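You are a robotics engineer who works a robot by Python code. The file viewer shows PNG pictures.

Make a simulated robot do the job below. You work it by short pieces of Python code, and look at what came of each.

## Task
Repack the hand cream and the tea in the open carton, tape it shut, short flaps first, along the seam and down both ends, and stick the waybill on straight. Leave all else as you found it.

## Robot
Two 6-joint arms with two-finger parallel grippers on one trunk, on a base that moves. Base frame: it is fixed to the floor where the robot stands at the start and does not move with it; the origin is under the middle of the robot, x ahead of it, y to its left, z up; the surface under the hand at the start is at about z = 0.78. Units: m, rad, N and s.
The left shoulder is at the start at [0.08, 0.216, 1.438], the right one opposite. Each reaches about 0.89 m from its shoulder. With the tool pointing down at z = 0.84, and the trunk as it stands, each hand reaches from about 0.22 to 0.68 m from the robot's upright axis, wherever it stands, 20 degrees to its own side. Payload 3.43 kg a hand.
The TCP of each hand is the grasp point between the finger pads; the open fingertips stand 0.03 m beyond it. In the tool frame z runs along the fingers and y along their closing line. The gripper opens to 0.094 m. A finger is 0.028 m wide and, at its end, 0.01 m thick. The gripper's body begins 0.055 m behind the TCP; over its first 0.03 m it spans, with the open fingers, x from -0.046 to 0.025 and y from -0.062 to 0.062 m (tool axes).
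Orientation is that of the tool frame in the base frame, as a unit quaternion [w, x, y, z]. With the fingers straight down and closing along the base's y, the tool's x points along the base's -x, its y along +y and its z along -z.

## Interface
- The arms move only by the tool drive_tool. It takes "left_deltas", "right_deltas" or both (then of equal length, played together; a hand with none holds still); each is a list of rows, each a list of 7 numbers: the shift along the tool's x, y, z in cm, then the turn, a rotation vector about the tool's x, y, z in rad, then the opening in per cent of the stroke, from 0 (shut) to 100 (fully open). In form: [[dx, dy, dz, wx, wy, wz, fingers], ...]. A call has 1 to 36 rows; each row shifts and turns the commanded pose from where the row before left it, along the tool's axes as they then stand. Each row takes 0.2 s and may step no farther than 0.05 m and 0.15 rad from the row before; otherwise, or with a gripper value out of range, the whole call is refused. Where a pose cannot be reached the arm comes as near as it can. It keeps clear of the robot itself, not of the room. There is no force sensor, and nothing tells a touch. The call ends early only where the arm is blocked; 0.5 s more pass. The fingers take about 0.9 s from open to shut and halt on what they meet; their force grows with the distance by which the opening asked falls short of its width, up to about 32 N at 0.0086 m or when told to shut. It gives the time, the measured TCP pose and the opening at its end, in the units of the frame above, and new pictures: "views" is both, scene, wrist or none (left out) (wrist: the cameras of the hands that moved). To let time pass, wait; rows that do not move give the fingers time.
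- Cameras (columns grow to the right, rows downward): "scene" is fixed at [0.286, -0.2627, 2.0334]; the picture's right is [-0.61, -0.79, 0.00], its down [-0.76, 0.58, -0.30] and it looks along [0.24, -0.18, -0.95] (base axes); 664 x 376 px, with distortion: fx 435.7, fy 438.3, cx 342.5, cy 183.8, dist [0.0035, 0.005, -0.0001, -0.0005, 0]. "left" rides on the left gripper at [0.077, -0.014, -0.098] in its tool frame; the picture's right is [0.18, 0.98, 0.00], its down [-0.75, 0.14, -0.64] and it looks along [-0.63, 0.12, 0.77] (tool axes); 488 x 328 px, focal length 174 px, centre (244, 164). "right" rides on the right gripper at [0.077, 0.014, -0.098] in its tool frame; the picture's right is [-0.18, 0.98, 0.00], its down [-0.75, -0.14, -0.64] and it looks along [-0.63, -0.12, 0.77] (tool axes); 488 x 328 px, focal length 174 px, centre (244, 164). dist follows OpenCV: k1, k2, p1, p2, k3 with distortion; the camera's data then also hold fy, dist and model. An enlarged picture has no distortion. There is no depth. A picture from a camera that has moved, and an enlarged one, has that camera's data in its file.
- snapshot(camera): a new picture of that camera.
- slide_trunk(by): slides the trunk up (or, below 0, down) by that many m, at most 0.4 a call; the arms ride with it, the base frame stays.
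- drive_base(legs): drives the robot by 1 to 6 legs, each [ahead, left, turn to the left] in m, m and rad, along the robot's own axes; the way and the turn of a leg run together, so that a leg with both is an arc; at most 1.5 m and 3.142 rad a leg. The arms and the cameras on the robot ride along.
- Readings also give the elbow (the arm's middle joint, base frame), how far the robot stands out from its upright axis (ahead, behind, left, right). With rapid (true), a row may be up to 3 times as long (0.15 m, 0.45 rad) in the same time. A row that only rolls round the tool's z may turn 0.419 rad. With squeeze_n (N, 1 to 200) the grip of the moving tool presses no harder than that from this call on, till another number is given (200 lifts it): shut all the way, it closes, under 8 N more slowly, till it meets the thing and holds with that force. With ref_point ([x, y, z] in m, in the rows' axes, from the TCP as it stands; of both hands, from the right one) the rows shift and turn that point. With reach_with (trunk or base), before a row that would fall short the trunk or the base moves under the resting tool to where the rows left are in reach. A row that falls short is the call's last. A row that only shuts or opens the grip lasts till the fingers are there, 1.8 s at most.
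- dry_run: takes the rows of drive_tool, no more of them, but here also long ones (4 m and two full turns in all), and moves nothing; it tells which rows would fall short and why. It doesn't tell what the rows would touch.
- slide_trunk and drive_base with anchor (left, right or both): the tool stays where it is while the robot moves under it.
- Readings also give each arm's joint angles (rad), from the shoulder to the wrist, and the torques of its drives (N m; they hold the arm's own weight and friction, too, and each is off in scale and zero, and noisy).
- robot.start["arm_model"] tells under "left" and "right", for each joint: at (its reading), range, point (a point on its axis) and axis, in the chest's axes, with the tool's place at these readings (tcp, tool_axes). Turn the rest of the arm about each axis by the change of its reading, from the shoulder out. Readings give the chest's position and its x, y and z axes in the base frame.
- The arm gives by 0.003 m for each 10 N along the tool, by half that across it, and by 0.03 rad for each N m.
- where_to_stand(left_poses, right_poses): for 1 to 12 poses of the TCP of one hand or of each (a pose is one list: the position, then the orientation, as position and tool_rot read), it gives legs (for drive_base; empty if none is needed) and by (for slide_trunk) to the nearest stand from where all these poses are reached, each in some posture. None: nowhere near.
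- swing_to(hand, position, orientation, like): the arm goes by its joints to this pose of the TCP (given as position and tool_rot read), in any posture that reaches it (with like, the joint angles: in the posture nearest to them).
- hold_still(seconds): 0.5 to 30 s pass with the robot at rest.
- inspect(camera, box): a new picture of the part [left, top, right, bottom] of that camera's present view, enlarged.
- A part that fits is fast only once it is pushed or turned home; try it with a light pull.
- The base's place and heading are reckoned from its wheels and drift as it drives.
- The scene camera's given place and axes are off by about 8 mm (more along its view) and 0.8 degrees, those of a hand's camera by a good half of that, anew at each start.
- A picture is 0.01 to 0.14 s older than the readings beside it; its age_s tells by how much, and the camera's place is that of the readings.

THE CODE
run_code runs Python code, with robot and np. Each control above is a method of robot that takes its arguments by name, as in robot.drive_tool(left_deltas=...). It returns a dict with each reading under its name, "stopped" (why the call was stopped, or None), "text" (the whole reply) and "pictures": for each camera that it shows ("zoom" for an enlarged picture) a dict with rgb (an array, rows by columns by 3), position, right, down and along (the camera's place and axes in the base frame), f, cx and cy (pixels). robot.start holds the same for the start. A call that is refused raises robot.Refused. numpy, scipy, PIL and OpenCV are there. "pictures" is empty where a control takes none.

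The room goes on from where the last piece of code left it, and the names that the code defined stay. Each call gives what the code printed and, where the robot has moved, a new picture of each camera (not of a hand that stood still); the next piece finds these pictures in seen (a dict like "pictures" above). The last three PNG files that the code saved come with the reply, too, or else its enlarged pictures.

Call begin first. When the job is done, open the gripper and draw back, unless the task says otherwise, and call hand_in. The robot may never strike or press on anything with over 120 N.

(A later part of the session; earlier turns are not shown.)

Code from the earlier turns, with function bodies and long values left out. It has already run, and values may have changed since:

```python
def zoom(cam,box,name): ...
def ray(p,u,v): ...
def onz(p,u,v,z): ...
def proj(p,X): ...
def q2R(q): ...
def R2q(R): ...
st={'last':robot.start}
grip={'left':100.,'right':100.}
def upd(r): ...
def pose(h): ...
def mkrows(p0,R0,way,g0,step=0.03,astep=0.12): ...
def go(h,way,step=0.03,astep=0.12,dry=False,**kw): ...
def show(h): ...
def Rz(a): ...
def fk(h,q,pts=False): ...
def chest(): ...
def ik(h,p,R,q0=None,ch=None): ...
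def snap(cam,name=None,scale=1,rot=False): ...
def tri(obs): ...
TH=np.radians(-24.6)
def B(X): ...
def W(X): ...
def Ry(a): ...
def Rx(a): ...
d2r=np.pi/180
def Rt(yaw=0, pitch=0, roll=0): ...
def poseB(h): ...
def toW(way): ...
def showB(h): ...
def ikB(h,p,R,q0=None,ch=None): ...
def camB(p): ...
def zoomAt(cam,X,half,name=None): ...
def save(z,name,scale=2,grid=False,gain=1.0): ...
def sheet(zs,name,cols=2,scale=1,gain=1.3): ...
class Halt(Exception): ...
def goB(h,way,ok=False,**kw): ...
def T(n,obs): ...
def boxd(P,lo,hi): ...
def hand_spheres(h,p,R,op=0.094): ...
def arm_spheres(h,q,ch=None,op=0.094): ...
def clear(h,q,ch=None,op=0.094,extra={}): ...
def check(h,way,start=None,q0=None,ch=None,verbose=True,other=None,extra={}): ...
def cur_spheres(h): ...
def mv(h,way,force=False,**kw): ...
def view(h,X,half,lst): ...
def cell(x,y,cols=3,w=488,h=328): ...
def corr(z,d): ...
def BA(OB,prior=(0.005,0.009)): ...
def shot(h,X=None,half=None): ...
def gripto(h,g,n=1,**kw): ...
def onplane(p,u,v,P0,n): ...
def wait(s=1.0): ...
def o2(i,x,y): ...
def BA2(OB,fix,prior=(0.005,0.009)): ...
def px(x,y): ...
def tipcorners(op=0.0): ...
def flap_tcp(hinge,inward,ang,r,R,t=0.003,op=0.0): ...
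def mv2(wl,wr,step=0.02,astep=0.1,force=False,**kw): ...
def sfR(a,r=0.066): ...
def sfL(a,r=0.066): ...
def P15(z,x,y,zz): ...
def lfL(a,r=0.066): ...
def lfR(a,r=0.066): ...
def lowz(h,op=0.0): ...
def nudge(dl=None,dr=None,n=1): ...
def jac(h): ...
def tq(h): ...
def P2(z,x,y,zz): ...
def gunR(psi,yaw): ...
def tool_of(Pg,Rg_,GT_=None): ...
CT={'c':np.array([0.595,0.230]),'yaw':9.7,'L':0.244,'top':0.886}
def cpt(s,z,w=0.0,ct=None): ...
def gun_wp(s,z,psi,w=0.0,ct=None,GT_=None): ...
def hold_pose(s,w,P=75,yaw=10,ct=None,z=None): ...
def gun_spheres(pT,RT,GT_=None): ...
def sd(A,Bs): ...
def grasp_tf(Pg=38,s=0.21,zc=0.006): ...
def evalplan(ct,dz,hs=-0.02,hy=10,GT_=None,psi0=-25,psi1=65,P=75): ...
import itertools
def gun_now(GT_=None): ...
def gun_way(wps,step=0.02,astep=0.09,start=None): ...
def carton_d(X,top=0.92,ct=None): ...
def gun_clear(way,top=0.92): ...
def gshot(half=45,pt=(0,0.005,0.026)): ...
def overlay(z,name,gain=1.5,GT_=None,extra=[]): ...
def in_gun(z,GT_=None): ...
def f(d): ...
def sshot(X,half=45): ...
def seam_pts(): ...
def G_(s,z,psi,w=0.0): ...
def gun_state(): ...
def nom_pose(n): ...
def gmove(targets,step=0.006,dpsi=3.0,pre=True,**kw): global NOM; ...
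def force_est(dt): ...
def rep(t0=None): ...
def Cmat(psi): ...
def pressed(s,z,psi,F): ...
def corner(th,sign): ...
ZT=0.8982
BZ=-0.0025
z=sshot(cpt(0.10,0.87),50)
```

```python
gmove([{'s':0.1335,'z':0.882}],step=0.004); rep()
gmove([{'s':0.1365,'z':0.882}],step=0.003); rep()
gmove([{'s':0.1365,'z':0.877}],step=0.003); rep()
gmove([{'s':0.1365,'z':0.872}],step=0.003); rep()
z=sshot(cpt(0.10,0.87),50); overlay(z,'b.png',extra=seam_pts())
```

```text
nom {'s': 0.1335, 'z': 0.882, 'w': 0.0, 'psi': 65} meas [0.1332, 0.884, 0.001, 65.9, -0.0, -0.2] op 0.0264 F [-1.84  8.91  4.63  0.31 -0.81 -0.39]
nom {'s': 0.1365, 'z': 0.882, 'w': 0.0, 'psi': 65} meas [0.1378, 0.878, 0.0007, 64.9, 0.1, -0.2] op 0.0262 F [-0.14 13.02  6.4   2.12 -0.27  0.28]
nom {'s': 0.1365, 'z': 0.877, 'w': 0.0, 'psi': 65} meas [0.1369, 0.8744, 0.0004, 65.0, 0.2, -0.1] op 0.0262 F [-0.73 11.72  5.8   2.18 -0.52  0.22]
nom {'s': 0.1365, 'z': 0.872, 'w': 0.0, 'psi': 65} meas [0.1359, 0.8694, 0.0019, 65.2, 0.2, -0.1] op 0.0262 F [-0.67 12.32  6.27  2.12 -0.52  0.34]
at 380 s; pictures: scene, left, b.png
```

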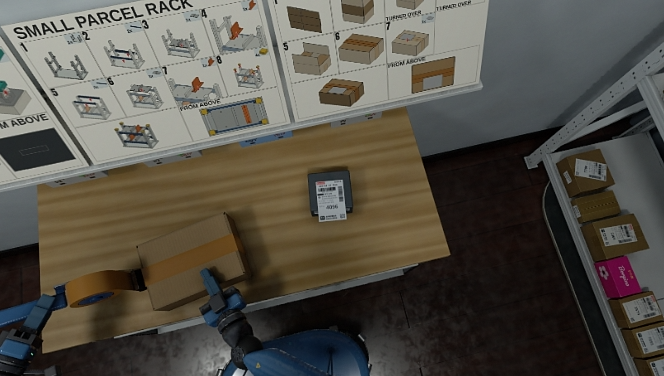

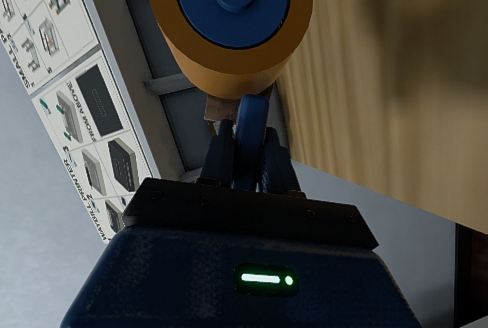

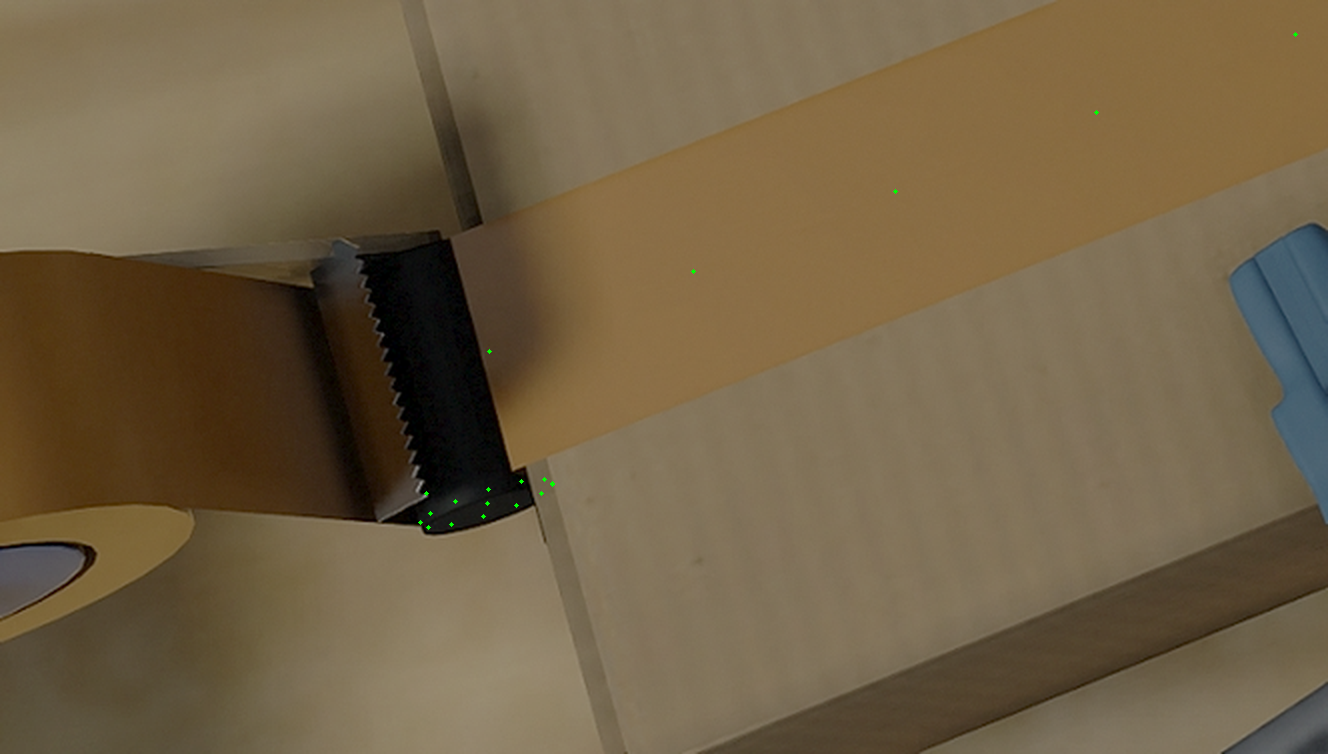

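```python
t2=np.mean([(wait(0.5),tq('left'))[1] for i in range(3)],0)
for s in(0.135,0.1335,0.132,0.1305,0.129,0.1275):
    gmove([{'s':s}],step=0.003); rep(t2); 
    if force_est(tq('left')-t2)['Fs']>4.5: break
print(tq('left')-t2)
z=sshot(cpt(0.10,0.87),50); overlay(z,'b.png',extra=seam_pts())
```

```text
nom {'s': 0.135, 'z': 0.872, 'w': 0.0, 'psi': 65} meas [0.1363, 0.8686, 0.0006, 65.1, -0.0, -0.2] op 0.0262 F {'Fs': 0.8, 'Fz': 0.5, 'Fw': -0.4}
nom {'s': 0.1335, 'z': 0.872, 'w': 0.0, 'psi': 65} meas [0.1364, 0.8681, 0.0011, 64.8, 0.1, -0.3] op 0.0262 F {'Fs': 2.2, 'Fz': 0.8, 'Fw': -0.3}
nom {'s': 0.132, 'z': 0.872, 'w': 0.0, 'psi': 65} meas [0.136, 0.868, -0.0001, 64.5, 0.0, -0.3] op 0.0262 F {'Fs': 3.5, 'Fz': 0.4, 'Fw': -0.5}
nom {'s': 0.1305, 'z': 0.872, 'w': 0.0, 'psi': 65} meas [0.1347, 0.867, 0.002, 64.3, 0.1, -0.2] op 0.0262 F {'Fs': 5.5, 'Fz': 0.9, 'Fw': -0.5}
[-2.1033 -2.9767 -0.92    0.4067 -0.9967  0.3367]
at 384 s; pictures: scene, left, b.png
```

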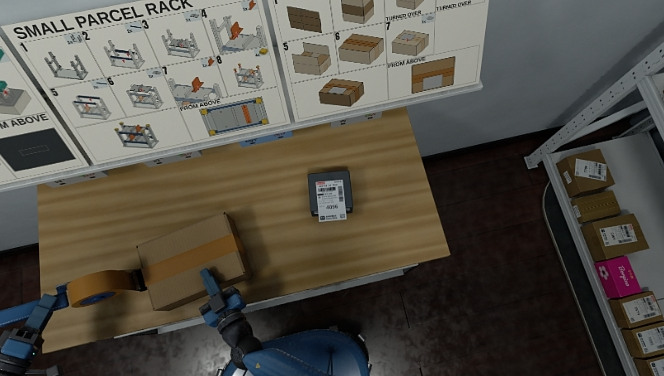

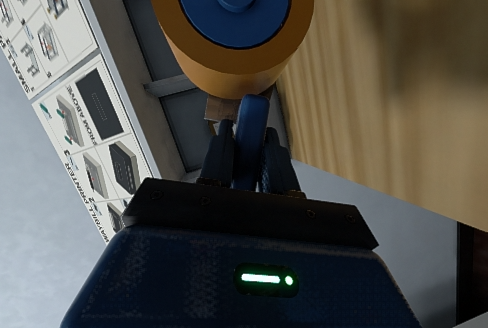

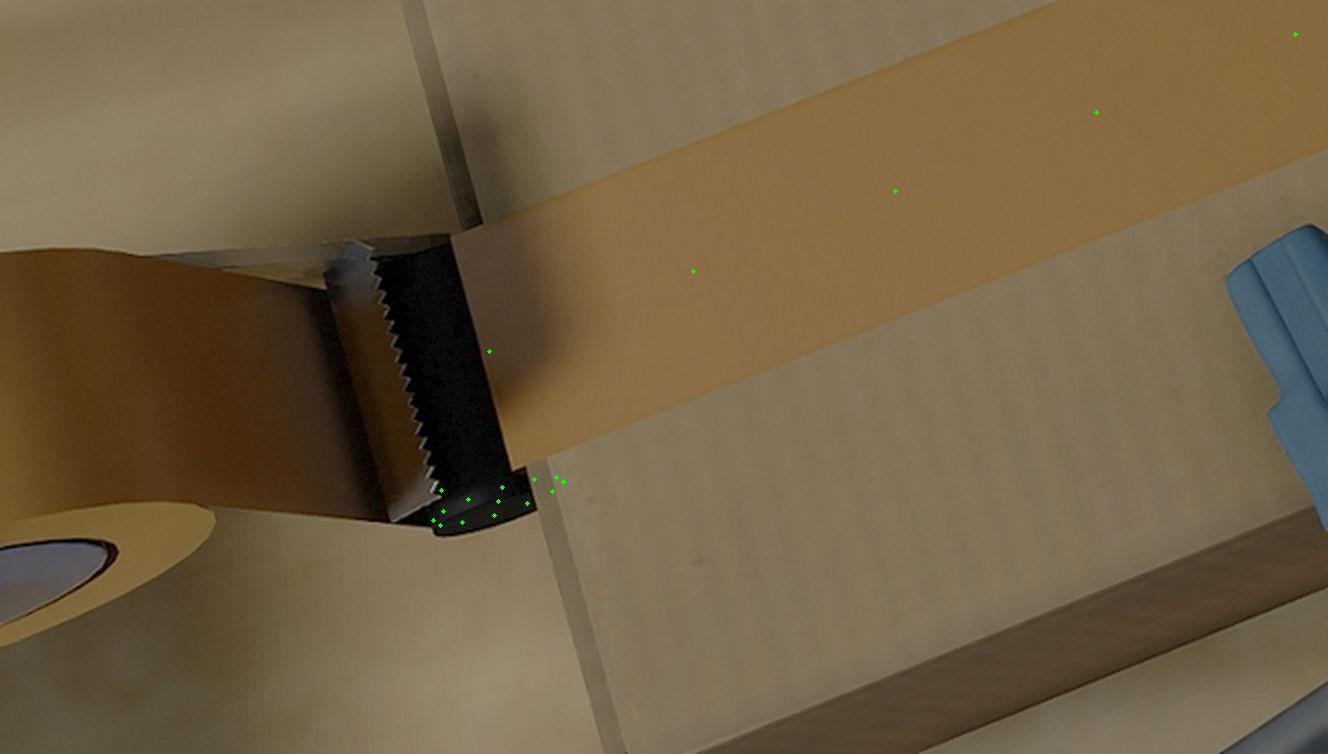

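```python
for zz in(0.862,0.85,0.835,0.82,0.806):
    gmove([{'z':zz}],step=0.003); rep(t2)
z=sshot(cpt(0.10,0.87),50); overlay(z,'b.png',extra=seam_pts())
```

```text
nom {'s': 0.1305, 'z': 0.862, 'w': 0.0, 'psi': 65} meas [0.1343, 0.8581, 0.0009, 64.3, 0.1, -0.2] op 0.0263 F {'Fs': 3.5, 'Fz': -0.4, 'Fw': 1.1}
nom {'s': 0.1305, 'z': 0.85, 'w': 0.0, 'psi': 65} meas [0.1353, 0.8456, 0.0012, 64.4, 0.1, -0.3] op 0.0263 F {'Fs': 3.8, 'Fz': 0.2, 'Fw': 0.4}
nom {'s': 0.1305, 'z': 0.835, 'w': 0.0, 'psi': 65} meas [0.1342, 0.8287, 0.0006, 64.2, -0.0, -0.1] op 0.0263 F {'Fs': 4.4, 'Fz': -0.0, 'Fw': 1.0}
nom {'s': 0.1305, 'z': 0.82, 'w': 0.0, 'psi': 65} meas [0.1341, 0.8148, 0.0012, 64.4, 0.1, -0.3] op 0.0263 F {'Fs': 4.1, 'Fz': -0.3, 'Fw': 1.3}
nom {'s': 0.1305, 'z': 0.806, 'w': 0.0, 'psi': 65} meas [0.1348, 0.8028, 0.0008, 64.1, 0.1, -0.3] op 0.0263 F {'Fs': 4.1, 'Fz': -0.4, 'Fw': 1.7}
at 390 s; pictures: scene, left, b.png
```

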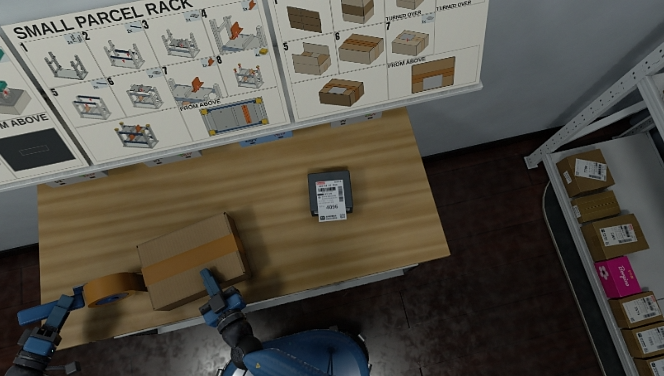

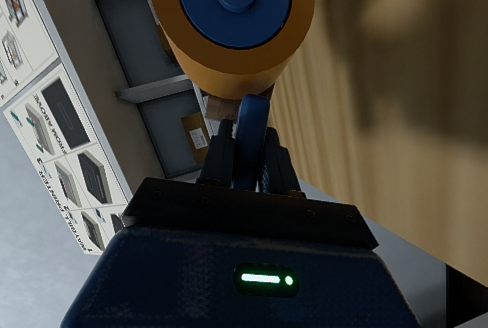

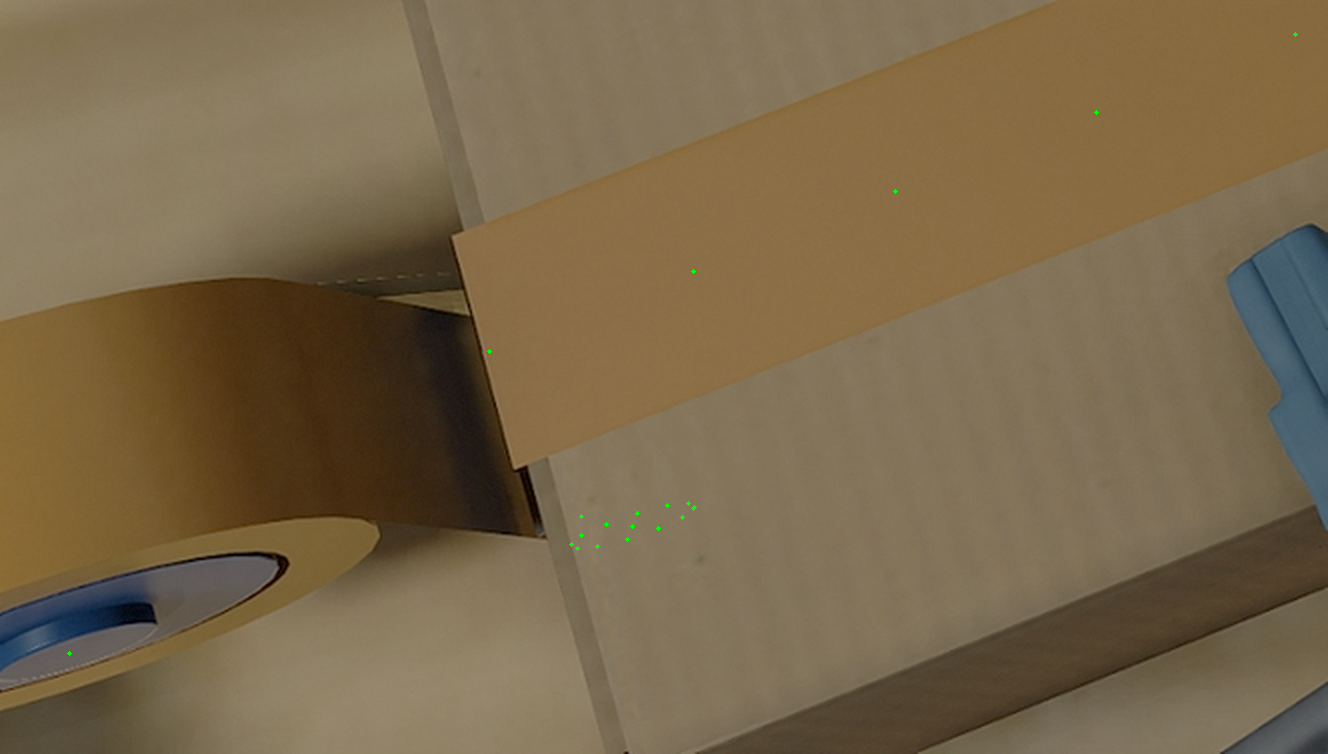

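```python
c,C_=chest(); res=[]
qL=np.array(st['last']['left_joint angles']); qR=np.array(st['last']['right_joint angles'])
for dU,dV,dz in [(0,0,0),(0,0,-0.05),(0,0.12,0),(0,0.2,0),(-0.05,0.15,-0.04),(-0.05,0.2,-0.04)]:
    ch=(c+W([dU,dV,dz]),C_); SL=[]; eL=0;mL=9
    for s,z_,psi in[(0.135,0.805,65),(0.14,0.82,30)]:
        p,R=gun_wp(s,z_,psi); q,e,m=ikB('left',p,R,qL,ch); SL.append((arm_spheres('left',q,ch,0.026),gun_spheres(p,R))); eL=max(eL,e);mL=min(mL,m)
    for hs,hy,P in itertools.product([0.105],[0,10,20],[55,65,78]):
        ph,Rh=hold_pose(hs,-0.062,P,hy); qr,er,mr=ikB('right',ph,Rh,qR,ch); SR=arm_spheres('right',qr,ch,0)
        cam=ph+Rh@np.array([0.077,0.014,-0.098]); l=Rz(-CT['yaw']*d2r)@(cam-np.r_[CT['c'],0])
        print(dU,dV,dz,'hy',hy,'P',P,'arms %.3f gun %.3f errR %.3f marR %.2f errL %.3f marL %.2f'%(min(sd(a,SR) for a,g_ in SL),min(sd(g_,SR) for a,g_ in SL),er,mr,eL,mL),'cam w,s,z',l.round(3))
```

```text
0 0 0 hy 0 P 55 arms -0.006 gun 0.018 errR 0.000 marR 0.63 errL 0.000 marL 0.51 cam w,s,z [-0.199  0.143  0.908]
0 0 0 hy 0 P 65 arms 0.010 gun 0.021 errR 0.000 marR 0.59 errL 0.000 marL 0.51 cam w,s,z [-0.2    0.143  0.883]
0 0 0 hy 0 P 78 arms 0.023 gun 0.026 errR 0.000 marR 0.39 errL 0.000 marL 0.51 cam w,s,z [-0.196  0.142  0.851]
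0 0 0 hy 10 P 55 arms 0.011 gun 0.018 errR 0.000 marR 0.66 errL 0.000 marL 0.51 cam w,s,z [-0.203  0.118  0.908]
0 0 0 hy 10 P 65 arms 0.024 gun 0.022 errR 0.000 marR 0.62 errL 0.000 marL 0.51 cam w,s,z [-0.205  0.118  0.883]
0 0 0 hy 10 P 78 arms 0.044 gun 0.027 errR 0.000 marR 0.57 errL 0.000 marL 0.51 cam w,s,z [-0.2    0.118  0.851]
0 0 0 hy 20 P 55 arms 0.025 gun 0.019 errR 0.000 marR 0.71 errL 0.000 marL 0.51 cam w,s,z [-0.203  0.094  0.908]
0 0 0 hy 20 P 65 arms 0.039 gun 0.023 errR 0.000 marR 0.67 errL 0.000 marL 0.51 cam w,s,z [-0.205  0.093  0.883]
0 0 0 hy 20 P 78 arms 0.054 gun 0.028 errR 0.000 marR 0.63 errL 0.000 marL 0.51 cam w,s,z [-0.201  0.094  0.851]
0 0 -0.05 hy 0 P 55 arms -0.008 gun 0.018 errR 0.000 marR 0.63 errL 0.000 marL 0.37 cam w,s,z [-0.199  0.143  0.908]
0 0 -0.05 hy 0 P 65 arms -0.009 gun 0.021 errR 0.000 marR 0.59 errL 0.000 marL 0.37 cam w,s,z [-0.2    0.143  0.883]
0 0 -0.05 hy 0 P 78 arms 0.003 gun 0.026 errR 0.000 marR 0.54 errL 0.000 marL 0.37 cam w,s,z [-0.196  0.142  0.851]
0 0 -0.05 hy 10 P 55 arms 0.011 gun 0.018 errR 0.000 marR 0.66 errL 0.000 marL 0.37 cam w,s,z [-0.203  0.118  0.908]
0 0 -0.05 hy 10 P 65 arms 0.013 gun 0.022 errR 0.000 marR 0.62 errL 0.000 marL 0.37 cam w,s,z [-0.205  0.118  0.883]
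0 0 -0.05 hy 10 P 78 arms 0.024 gun 0.027 errR 0.000 marR 0.57 errL 0.000 marL 0.37 cam w,s,z [-0.2    0.118  0.851]
0 0 -0.05 hy 20 P 55 arms 0.025 gun 0.019 errR 0.000 marR 0.71 errL 0.000 marL 0.37 cam w,s,z [-0.203  0.094  0.908]
0 0 -0.05 hy 20 P 65 arms 0.038 gun 0.023 errR 0.000 marR 0.67 errL 0.000 marL 0.37 cam w,s,z [-0.205  0.093  0.883]
0 0 -0.05 hy 20 P 78 arms 0.050 gun 0.028 errR 0.000 marR 0.63 errL 0.000 marL 0.37 cam w,s,z [-0.201  0.094  0.851]
0 0.12 0 hy 0 P 55 arms -0.006 gun 0.018 errR 0.000 marR 0.74 errL 0.000 marL 0.40 cam w,s,z [-0.199  0.143  0.908]
0 0.12 0 hy 0 P 65 arms 0.010 gun 0.021 errR 0.000 marR 0.68 errL 0.000 marL 0.40 cam w,s,z [-0.2    0.143  0.883]
0 0.12 0 hy 0 P 78 arms 0.035 gun 0.026 errR 0.000 marR 0.63 errL 0.000 marL 0.40 cam w,s,z [-0.196  0.142  0.851]
0 0.12 0 hy 10 P 55 arms 0.011 gun 0.018 errR 0.000 marR 0.79 errL 0.000 marL 0.40 cam w,s,z [-0.203  0.118  0.908]
0 0.12 0 hy 10 P 65 arms 0.024 gun 0.022 errR 0.000 marR 0.73 errL 0.000 marL 0.40 cam w,s,z [-0.205  0.118  0.883]
0 0.12 0 hy 10 P 78 arms 0.044 gun 0.027 errR 0.000 marR 0.68 errL 0.000 marL 0.40 cam w,s,z [-0.2    0.118  0.851]
0 0.12 0 hy 20 P 55 arms 0.025 gun 0.019 errR 0.000 marR 0.86 errL 0.000 marL 0.40 cam w,s,z [-0.203  0.094  0.908]
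0 0.12 0 hy 20 P 65 arms 0.039 gun 0.023 errR 0.000 marR 0.81 errL 0.000 marL 0.40 cam w,s,z [-0.205  0.093  0.883]
0 0.12 0 hy 20 P 78 arms 0.054 gun 0.028 errR 0.000 marR 0.76 errL 0.000 marL 0.40 cam w,s,z [-0.201  0.094  0.851]
0 0.2 0 hy 0 P 55 arms -0.006 gun 0.018 errR 0.000 marR 0.86 errL 0.000 marL 0.40 cam w,s,z [-0.199  0.143  0.908]
0 0.2 0 hy 0 P 65 arms 0.010 gun 0.021 errR 0.000 marR 0.79 errL 0.000 marL 0.40 cam w,s,z [-0.2    0.143  0.883]
0 0.2 0 hy 0 P 78 arms 0.035 gun 0.026 errR 0.000 marR 0.72 errL 0.000 marL 0.40 cam w,s,z [-0.196  0.142  0.851]
0 0.2 0 hy 10 P 55 arms 0.011 gun 0.018 errR 0.000 marR 0.82 errL 0.000 marL 0.40 cam w,s,z [-0.203  0.118  0.908]
0 0.2 0 hy 10 P 65 arms 0.024 gun 0.022 errR 0.000 marR 0.87 errL 0.000 marL 0.40 cam w,s,z [-0.205  0.118  0.883]
0 0.2 0 hy 10 P 78 arms 0.044 gun 0.027 errR 0.000 marR 0.80 errL 0.000 marL 0.40 cam w,s,z [-0.2    0.118  0.851]
0 0.2 0 hy 20 P 55 arms 0.025 gun 0.019 errR 0.000 marR 0.78 errL 0.000 marL 0.40 cam w,s,z [-0.203  0.094  0.908]
0 0.2 0 hy 20 P 65 arms 0.039 gun 0.023 errR 0.000 marR 0.81 errL 0.000 marL 0.40 cam w,s,z [-0.205  0.093  0.883]
0 0.2 0 hy 20 P 78 arms 0.054 gun 0.028 errR 0.000 marR 0.83 errL 0.000 marL 0.40 cam w,s,z [-0.201  0.094  0.851]
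-0.05 0.15 -0.04 hy 0 P 55 arms -0.006 gun 0.018 errR 0.000 marR 0.88 errL 0.000 marL 0.38 cam w,s,z [-0.199  0.143  0.908]
-0.05 0.15 -0.04 hy 0 P 65 arms 0.010 gun 0.021 errR 0.000 marR 0.85 errL 0.000 marL 0.38 cam w,s,z [-0.2    0.143  0.883]
-0.05 0.15 -0.04 hy 0 P 78 arms 0.035 gun 0.026 errR 0.000 marR 0.80 errL 0.000 marL 0.38 cam w,s,z [-0.196  0.142  0.851]
-0.05 0.15 -0.04 hy 10 P 55 arms 0.011 gun 0.018 errR 0.000 marR 0.86 errL 0.000 marL 0.38 cam w,s,z [-0.203  0.118  0.908]
-0.05 0.15 -0.04 hy 10 P 65 arms 0.024 gun 0.022 errR 0.000 marR 0.92 errL 0.000 marL 0.38 cam w,s,z [-0.205  0.118  0.883]
-0.05 0.15 -0.04 hy 10 P 78 arms 0.044 gun 0.027 errR 0.000 marR 0.87 errL 0.000 marL 0.38 cam w,s,z [-0.2    0.118  0.851]
-0.05 0.15 -0.04 hy 20 P 55 arms 0.025 gun 0.019 errR 0.000 marR 0.81 errL 0.000 marL 0.38 cam w,s,z [-0.203  0.094  0.908]
-0.05 0.15 -0.04 hy 20 P 65 arms 0.039 gun 0.023 errR 0.000 marR 0.88 errL 0.000 marL 0.38 cam w,s,z [-0.205  0.093  0.883]
-0.05 0.15 -0.04 hy 20 P 78 arms 0.054 gun 0.028 errR 0.000 marR 0.96 errL 0.000 marL 0.38 cam w,s,z [-0.201  0.094  0.851]
-0.05 0.2 -0.04 hy 0 P 55 arms -0.006 gun 0.018 errR 0.000 marR 0.82 errL 0.000 marL 0.39 cam w,s,z [-0.199  0.143  0.908]
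-0.05 0.2 -0.04 hy 0 P 65 arms 0.010 gun 0.021 errR 0.000 marR 0.90 errL 0.000 marL 0.39 cam w,s,z [-0.2    0.143  0.883]
-0.05 0.2 -0.04 hy 0 P 78 arms 0.035 gun 0.026 errR 0.000 marR 0.88 errL 0.000 marL 0.39 cam w,s,z [-0.196  0.142  0.851]
-0.05 0.2 -0.04 hy 10 P 55 arms 0.011 gun 0.018 errR 0.000 marR 0.76 errL 0.000 marL 0.39 cam w,s,z [-0.203  0.118  0.908]
-0.05 0.2 -0.04 hy 10 P 65 arms 0.024 gun 0.022 errR 0.000 marR 0.84 errL 0.000 marL 0.39 cam w,s,z [-0.205  0.118  0.883]
-0.05 0.2 -0.04 hy 10 P 78 arms 0.044 gun 0.027 errR 0.000 marR 0.92 errL 0.000 marL 0.39 cam w,s,z [-0.2    0.118  0.851]
-0.05 0.2 -0.04 hy 20 P 55 arms 0.025 gun 0.019 errR 0.000 marR 0.72 errL 0.000 marL 0.39 cam w,s,z [-0.203  0.094  0.908]
-0.05 0.2 -0.04 hy 20 P 65 arms 0.039 gun 0.023 errR 0.000 marR 0.79 errL 0.000 marL 0.39 cam w,s,z [-0.205  0.093  0.883]
-0.05 0.2 -0.04 hy 20 P 78 arms 0.054 gun 0.028 errR 0.000 marR 0.87 errL 0.000 marL 0.39 cam w,s,z [-0.201  0.094  0.851]
at 390 s; pictures: none, as the robot has not moved
```

```python
gmove([{'s':0.135,'z':0.8075}],step=0.002); rep(t2)
pr,Rr=poseB('right')
mv('right',[(pr+[0,0,0.012],None,0,0.004)]); print(lowz('right'))
p3,R3=hold_pose(0.104,-0.063,73,4,z=0.896)
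way=[(p3,R3,0,0.015)]
check('right',way,other=cur_spheres('left')); r=goB('right',way,dry=True)
z=sshot(cpt(0.0,0.87),75); save(z,'a.png')
```

```text
nom {'s': 0.135, 'z': 0.8075, 'w': 0.0, 'psi': 65} meas [0.1347, 0.8045, 0.0016, 64.8, 0.1, -0.3] op 0.0263 F {'Fs': 0.2, 'Fz': -1.3, 'Fw': 1.9}
right p [0.5259 0.179  0.9113] x [-0.197 -0.083 -0.977] z [ 0.906  0.364 -0.214] open 0.0 q [-0.95 -0.15  0.    1.39 -1.69 -0.57  1.85] tq [0.06, 6.16, -1.11, 6.6, -0.57, -0.55, 0.03]
0.8911781727410384
check right err 0.0000 margin 0.57 jump 0.17 {'shelf': 0.323, 'rack': 0.319, 'bench': 0.076, 'other': 0.028} qend [-1.3   0.34  0.    0.86 -1.39 -1.17  1.86]
right hand would fall short: row 3, 4, 5, 6, 7, 8, 9, 10 (row 3: the arm would meet the robot's body; short by 0.014 m and 0.035 rad; no clear posture reaches the last pose from here; it does with the base 0.0 m ahead and 0.2 to the left; with reach_with the robot looks for a place from which the rows are in reach)
at 392 s; pictures: scene, right, a.png
```

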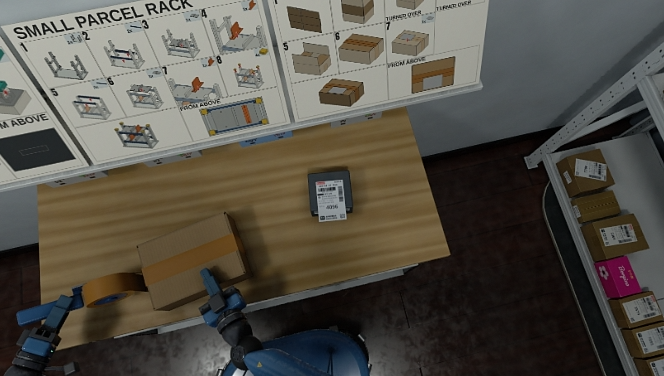

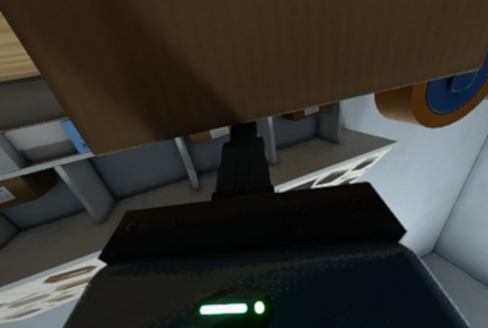

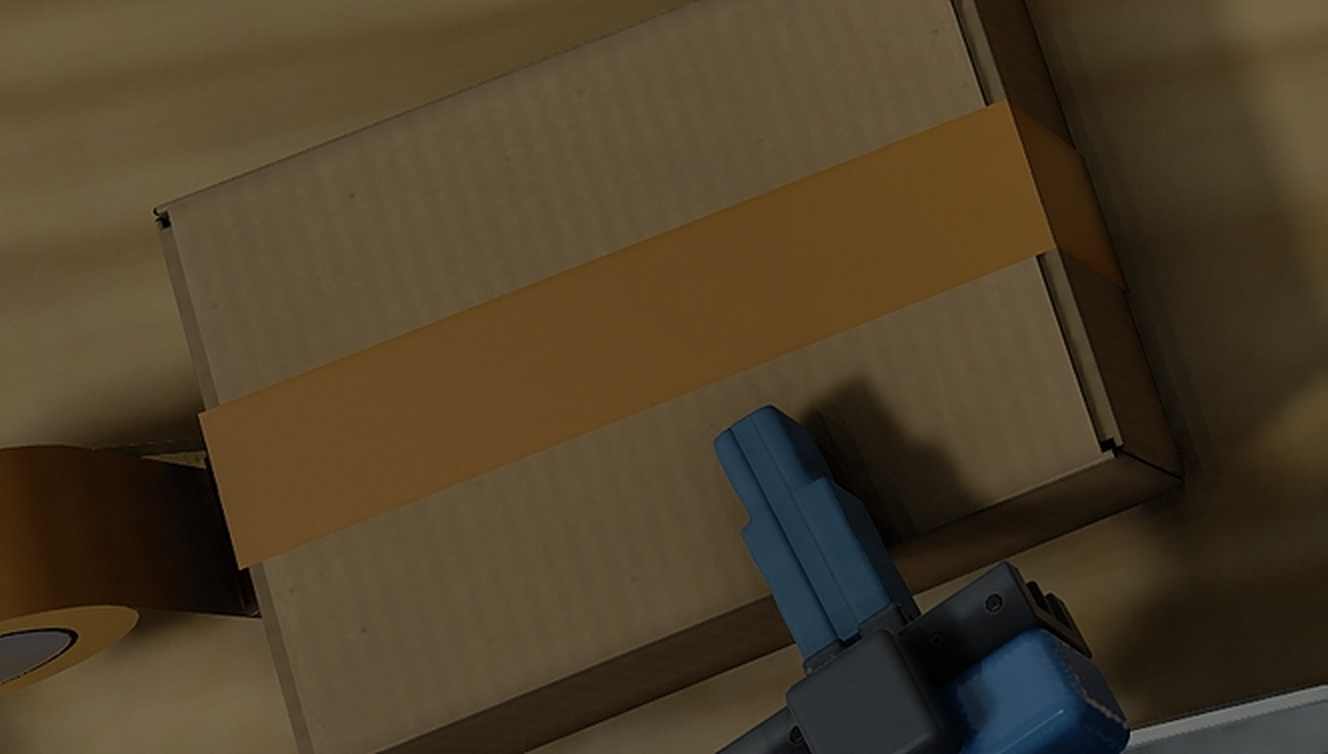

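```python
mdir=Rz(0.018)@np.array([0,1.,0])
p4,R4=hold_pose(0.095,-0.066,73,4,z=0.903); p4=p4-0.2*mdir
way=[(p4,R4,0,0.015)]
check('right',way,other=cur_spheres('left')); r=goB('right',way,dry=True)
c,C_=chest()
for f_ in(0.05,0.1,0.15,0.2):
    ch=(c+W(mdir*f_),C_); p,R=poseB('left'); q,e,m=ikB('left',p,R,None,ch); qr,er,mr=ikB('right',p4+mdir*f_,R4,None,ch)
    print(f_,q.round(2),round(e,4),round(m,2),sd(arm_spheres('left',q,ch,0.026),arm_spheres('right',qr,ch,0)),sd(gun_spheres(p,R),arm_spheres('right',qr,ch,0)))
```

```text
check right err 0.0000 margin 0.79 jump 0.14 {'shelf': 0.324, 'rack': 0.323, 'bench': 0.083, 'other': 0.175} qend [-1.08 -0.26  0.    1.59 -1.37 -0.99  1.67]
every row is in reach
0.05 [ 0.95 -0.06  0.    1.38  1.36 -1.36 -0.57] 0.0 0.64 0.1495752240078531 0.2003432140047492
0.1 [ 0.85 -0.17  0.    1.48  1.38 -1.26 -0.55] 0.0 0.75 0.13682384423660676 0.1557554019152363
0.15 [ 0.71 -0.26  0.    1.56  1.41 -1.13 -0.54] 0.0 0.88 0.13592798083250518 0.11013232202337372
0.2 [ 0.52 -0.34  0.    1.62  1.46 -0.95 -0.53] 0.0 0.81 0.10910407970561421 0.0660339211820297
at 392 s; pictures: scene
```

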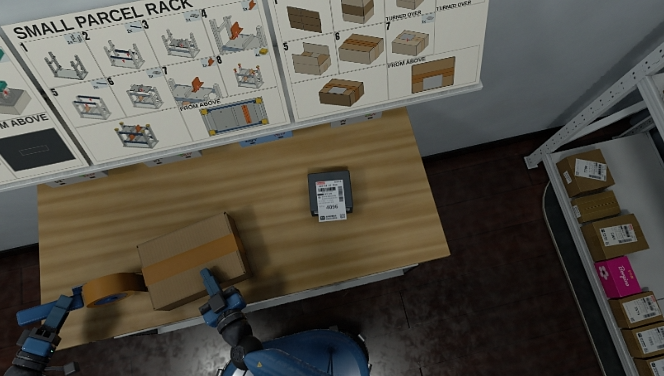

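```python
mv('right',way)
print(gun_state())
for i in range(2):
    r=upd(robot.drive_base(legs=[[0,0.1,0]],anchor='left')); xy=r['robot x, y, heading']; print(B([xy[0],xy[1],0]),xy[2]-TH,r['stopped'],gun_state()); 
    if r['stopped']: print(r['text']); break
showB('right'); print(lowz('right'))
z=sshot(cpt(0.10,0.87),50); overlay(z,'b.png',extra=seam_pts())
z=gshot(100,(0,0.02,0.026)); overlay(z,'a.png')
```

```text
right p [0.4908 0.1112 0.9242] x [-0.291 -0.014 -0.957] z [ 0.954  0.068 -0.291] open 0.0 q [-1.08 -0.26  0.    1.59 -1.38 -0.99  1.68] tq [0.37, 4.18, -0.85, 6.35, -0.76, -0.13, -0.07]
{'s': np.float64(0.1349), 'z': np.float64(0.8045), 'w': np.float64(0.0016), 'psi': np.float64(65.2), 'skew': np.float64(-0.0), 'cant': np.float64(-0.1)}
[0.0988 0.1994 0.    ] 0.01235099599060513 None {'s': np.float64(0.135), 'z': np.float64(0.8058), 'w': np.float64(0.0005), 'psi': np.float64(65.4), 'skew': np.float64(0.2), 'cant': np.float64(-0.2)}
[0.0976 0.2299 0.    ] 0.015350995990605132 None {'s': np.float64(0.1329), 'z': np.float64(0.8058), 'w': np.float64(-0.0002), 'psi': np.float64(65.4), 'skew': np.float64(0.2), 'cant': np.float64(-0.0)}
right p [0.4893 0.246  0.9245] x [-0.291 -0.014 -0.957] z [ 0.954  0.068 -0.291] open 0.0 q [-1.08 -0.26  0.    1.59 -1.38 -0.99  1.68] tq [0.45, 4.01, -0.94, 7.06, -0.81, -0.19, 0.03]
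0.902300229685443
at 398 s; pictures: scene, right, b.png, a.png
```

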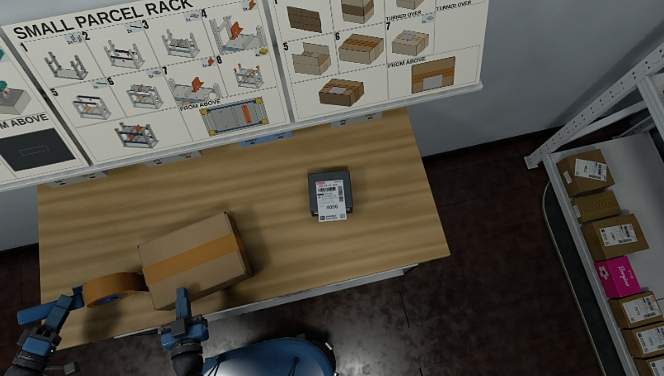

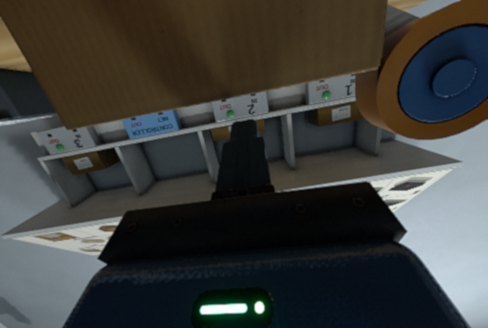

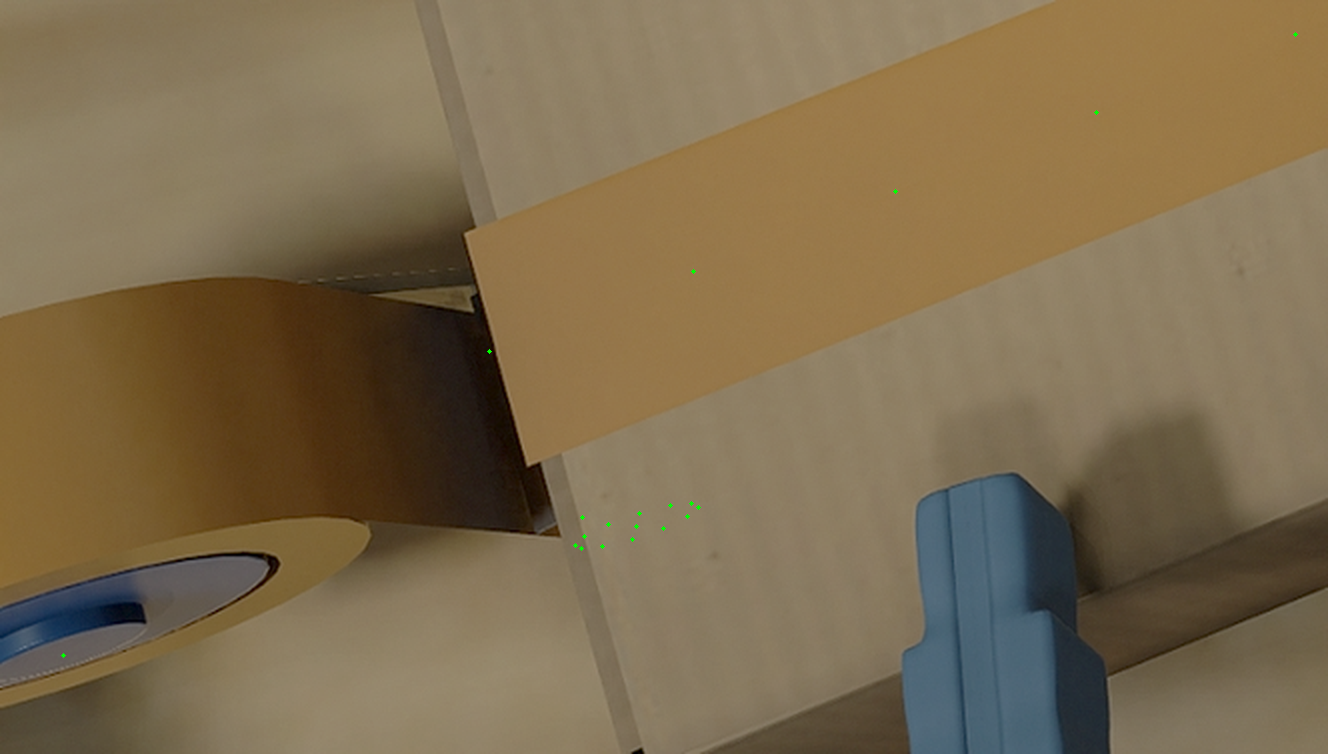

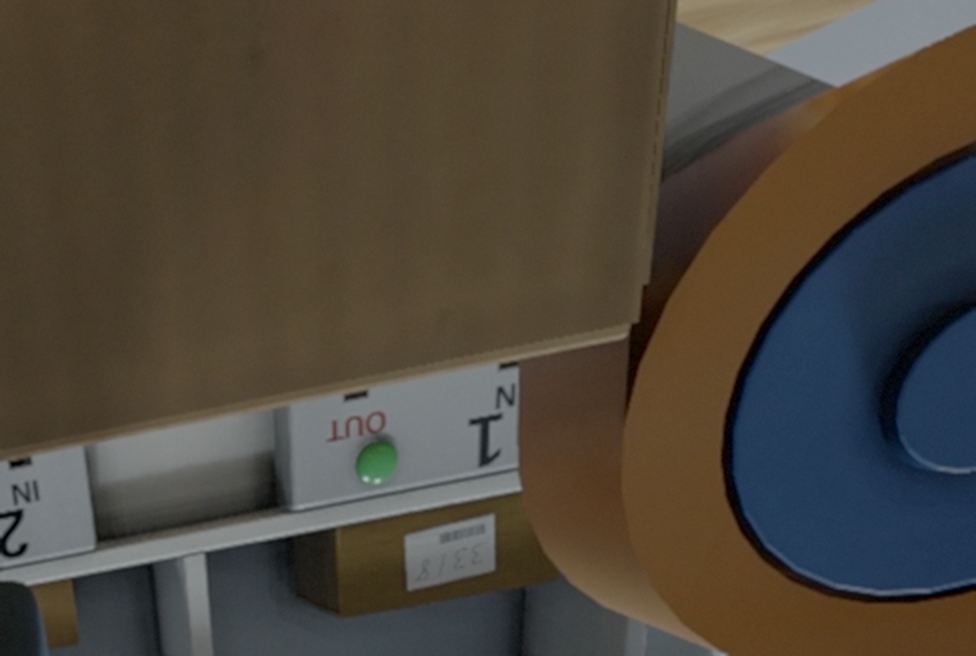

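```python
print(r['text'])
CT['c']=CT['c']+(Rz(CT['yaw']*d2r)@np.array([0,-0.0025,0]))[:2]
for hs,P,hy in[(0.104,73,4),(0.104,65,4),(0.108,70,8),(0.104,60,0)]:
    p3,R3=hold_pose(hs,-0.060,P,hy,z=0.890); way=[(p3,R3,0,0.015)]
    check('right',way,other=cur_spheres('left')); r_=goB('right',way,dry=True,ok=True)
```

```text
clock: 398.4
left_position: [0.7049, 0.2624, 0.9247]
left_tool_rot: [0.302, -0.135, 0.781, -0.53]
left_opening: 0.0262
left_joint angles: [0.745, -0.243, 0.0, 1.55, 1.4, -1.168, -0.531]
left_joint torques: [-0.3, 7.36, -0.35, 6.83, 1.9, -0.63, 0.23]
left_elbow: [0.3007, 0.32, 1.0943]
right_position: [0.5473, 0.02, 0.9245]
right_tool_rot: [0.586, 0.146, 0.79, -0.104]
right_opening: 0.0
right_joint angles: [-1.079, -0.26, 0.0, 1.587, -1.377, -0.986, 1.682]
right_joint torques: [0.45, 4.01, -0.94, 7.06, -0.81, -0.19, 0.03]
right_elbow: [0.1302, -0.0942, 1.0977]
trunk travel left (down, up): [-0.788, 0.052]
robot x, y, heading: [0.1844, 0.1684, -0.414]
stands out: [0.472, 0.397, 0.435, 0.38]
chest position: [0.1869, 0.1695, 1.4568]
chest axes: [[0.9163, -0.4004, -0.0005], [0.4004, 0.9163, 0.0005], [0.0002, -0.0007, 1.0]]
cut short: leg 1
check right err 0.0000 margin 0.70 jump 0.08 {'shelf': 0.34, 'rack': 0.344, 'bench': 0.101, 'other': 0.092} qend [-1.17 -0.07  0.    1.37 -1.38 -1.07  1.72]
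right hand would fall short: row 1, 2, 3, 4, 5 (row 1: the arm would meet the robot's body; short by 0.008 m and 0.0 rad; no clear posture reaches the last pose from here; it does with the base 0.0 m ahead and 0.1 to the left; it does with the tool turned by [0.122, 0.157, 0.175] rad about the base axes; with reach_with the robot looks for a place from which the rows are in reach)
check right err 0.0000 margin 0.74 jump 0.08 {'shelf': 0.34, 'rack': 0.341, 'bench': 0.112, 'other': 0.087} qend [-1.13 -0.08  0.    1.48 -1.16 -1.05  1.52]
right hand would fall short: row 1, 2, 3, 4, 5 (row 1: the arm would meet the robot's body; short by 0.004 m and 0.0 rad; no clear posture reaches the last pose from here; it does with the base 0.0 m ahead and 0.1 to the left; it does with the tool turned by [0.14, 0.14, 0.175] rad about the base axes; with reach_with the robot looks for a place from which the rows are in reach)
check right err 0.0000 margin 0.73 jump 0.06 {'shelf': 0.34, 'rack': 0.343, 'bench': 0.108, 'other': 0.097} qend [-1.14 -0.1   0.    1.44 -1.3  -0.98  1.62]
right hand would fall short: row 2, 3, 4, 5, 6 (row 2: the arm would meet the robot's body; short by 0.013 m and 0.017 rad; no clear posture reaches the last pose from here; it does with the base 0.0 m ahead and 0.1 to the left; it does with the tool turned by [0.105, 0.157, 0.175] rad about the base axes; with reach_with the robot looks for a place from which the rows are in reach)
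check right err 0.0000 margin 0.75 jump 0.13 {'shelf': 0.339, 'rack': 0.339, 'bench': 0.112, 'other': 0.079} qend [-1.12 -0.04  0.    1.5  -1.05 -1.14  1.45]
right hand would fall short: row 2, 3, 4, 5, 6 (row 2: the arm would meet the robot's body; short by 0.013 m and 0.035 rad; no clear posture reaches the last pose from here; it does with the base 0.0 m ahead and 0.1 to the left; it does with the tool turned by [0.105, 0.244, 0.0] rad about the base axes; with reach_with the robot looks for a place from which the rows are in reach)
at 398 s; pictures: scene
```

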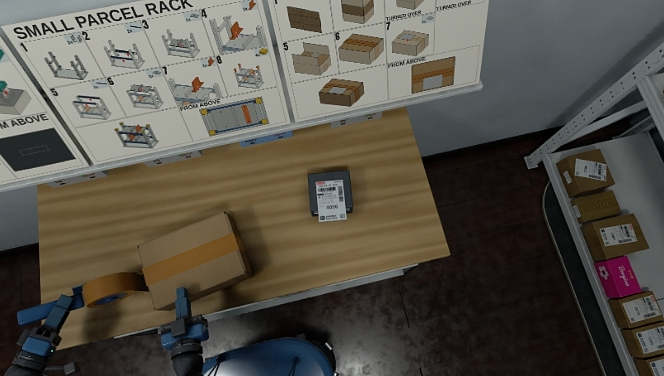

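```python
r=upd(robot.drive_base(legs=[[-0.08,0.02,0]],anchor='left')); xy=r['robot x, y, heading']; print(B([xy[0],xy[1],0]),xy[2]-TH,r['stopped'],gun_state(),r['text'].split('\n')[-1])
showB('right')
for hs,P,hy in[(0.104,73,2)]:
    p3,R3=hold_pose(hs,-0.060,P,hy,z=0.897); way=[(p3,R3,0,0.015)]
    check('right',way,other=cur_spheres('left')); r_=goB('right',way,dry=True,ok=True)
z=sshot(cpt(0.10,0.87),50); overlay(z,'b.png',extra=seam_pts())
```

```text
[0.0211 0.2493 0.    ] 0.018350995990605135 None {'s': np.float64(0.1362), 'z': np.float64(0.8051), 'w': np.float64(0.0038), 'psi': np.float64(65.3), 'skew': np.float64(0.2), 'cant': np.float64(-0.1)} chest axes: [[0.9161, -0.401, -0.0013], [0.401, 0.9161, -0.0002], [0.0012, -0.0004, 1.0]]
right p [0.4112 0.2639 0.9246] x [-0.288 -0.012 -0.957] z [ 0.955  0.065 -0.289] open 0.0 q [-1.08 -0.26  0.    1.59 -1.38 -0.99  1.68] tq [0.16, 4.47, -0.66, 6.5, -0.79, -0.26, -0.03]
check right err 0.0000 margin 0.83 jump 0.08 {'shelf': 0.339, 'rack': 0.344, 'bench': 0.106, 'other': 0.097} qend [-0.94  0.01  0.    1.31 -1.39 -0.89  1.66]
every row is in reach
at 401 s; pictures: scene, right, b.png
```

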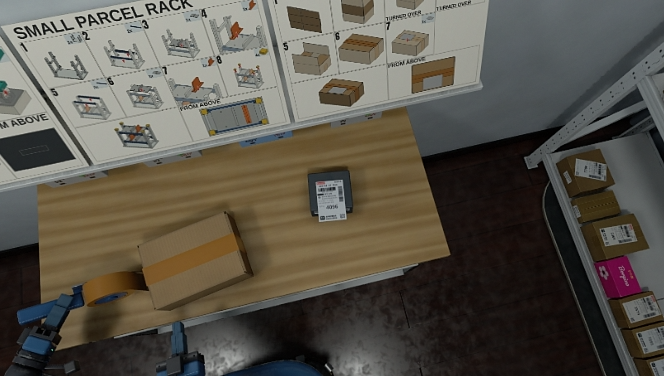

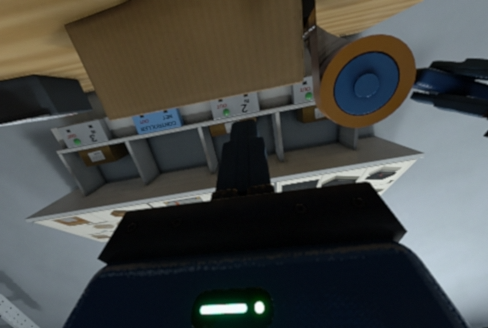

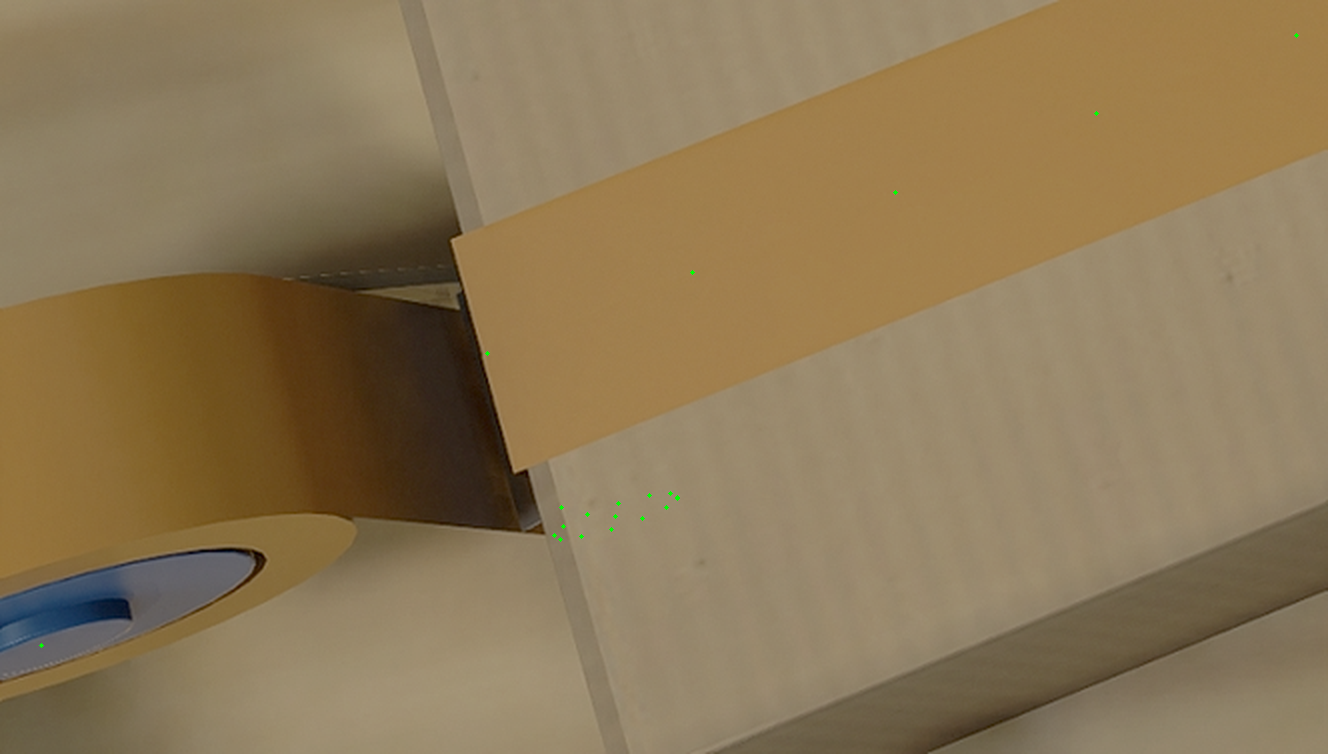

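```python
way=[([0.43,0.345,0.90],Rt(5,66),0)]
check('right',way,other=cur_spheres('left')); r_=goB('right',way,dry=True); 
mv('right',way,step=0.02)
def upright(z,name,gain=1.6,scale=2):
    a=z['rgb'][::-1,::-1]; save({'rgb':np.ascontiguousarray(a)},name,scale,gain=gain)
z=shot('right',cpt(0.13,0.84),55); z['T']=poseB('left'); upright(z,'a.png',gain=2)
```

```text
check right err 0.0000 margin 0.76 jump 0.08 {'shelf': 0.403, 'rack': 0.408, 'bench': 0.099, 'other': 0.078} qend [-1.11 -0.03  0.    1.37 -1.22 -1.    1.59]
right hand would fall short: row 1, 2, 3 (row 1: the arm would meet the robot's body; short by 0.008 m and 0.017 rad; no clear posture reaches the last pose from here; it does with the base 0.0 m ahead and 0.1 to the left; it does with the tool turned by [0.087, 0.244, 0.0] rad about the base axes; with reach_with the robot looks for a place from which the rows are in reach)
["right hand out of reach, approached as far as the arm can: row 2 (row 2: the arm would meet the robot's body; short by 0.009 m and 0.017 rad)"]
right p [0.4168 0.2877 0.9173] x [-0.321 -0.017 -0.947] z [ 0.944  0.075 -0.322] open 0.0 q [-1.09 -0.2   0.    1.53 -1.33 -0.99  1.65] tq [0.4, 5.27, -1.16, 6.81, -0.71, -0.13, -0.05]
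Traceback (most recent call last):
  File "code98", line 3, in <module>
    mv('right',way,step=0.02)
    ~~^^^^^^^^^^^^^^^^^^^^^^^
  File "code17", line 49, in mv
    r=goB(h,way,**kw); showB(h); return r
  File "code14", line 7, in goB
    if not ok: raise Halt(str(bad))
               ^^^^^^^^^^^^^^^^^^^^
Halt: ["right hand out of reach, approached as far as the arm can: row 2 (row 2: the arm would meet the robot's body; short by 0.009 m and 0.017 rad)"]
at 402 s; pictures: scene, right
```

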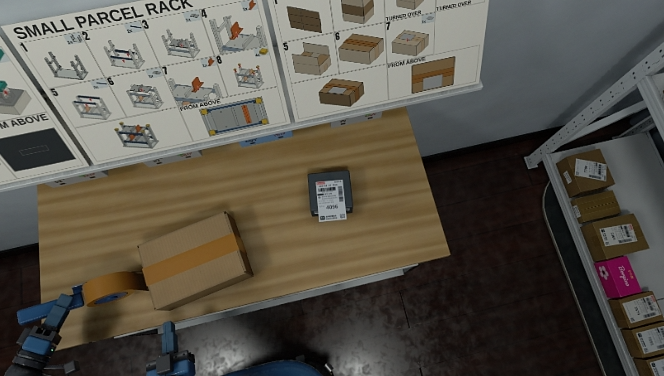

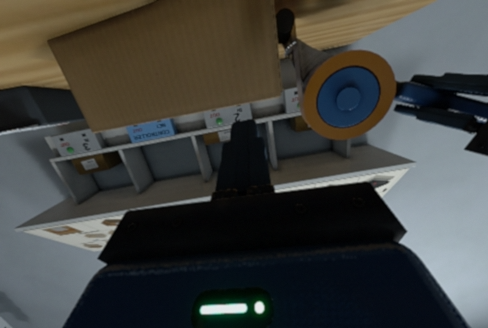

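```python
def dry(h,way,step=0.03,astep=0.12):
    p,R=pose(h); rows,_=mkrows(p,R,toW([list(w[:3]) for w in way]),grip[h],0.04,0.14)
    if len(rows)>36: rows,_=mkrows(p,R,toW([list(w[:3]) for w in way]),grip[h],1,3)
    t=robot.dry_run(**{h+'_deltas':rows[:36]})['text']
    if 'every row is in reach' not in t: print(t); raise Halt('dry')
def mvd(h,way,**kw): dry(h,way); return mv(h,way,**kw)
p3,R3=hold_pose(0.104,-0.060,70,0,z=0.897)
mvd('right',[([0.46,0.29,0.922],None,0),(p3,R3,0)],step=0.015)
def upright(z,name,gain=1.6,scale=2):
    a=z['rgb'][::-1,::-1]; save({'rgb':np.ascontiguousarray(a)},name,scale,gain=gain)
z=shot('right',cpt(0.13,0.84),70); z['T']=poseB('left'); upright(z,'a.png',gain=2)
```

```text
right p [0.4948 0.3205 0.92  ] x [-0.349 -0.001 -0.937] z [ 0.937 -0.008 -0.349] open 0.0 q [-0.95  0.02  0.    1.33 -1.29 -0.94  1.58] tq [0.46, 9.06, -1.07, 7.03, -0.68, -0.1, -0.05]
at 403 s; pictures: scene, right, a.png
```

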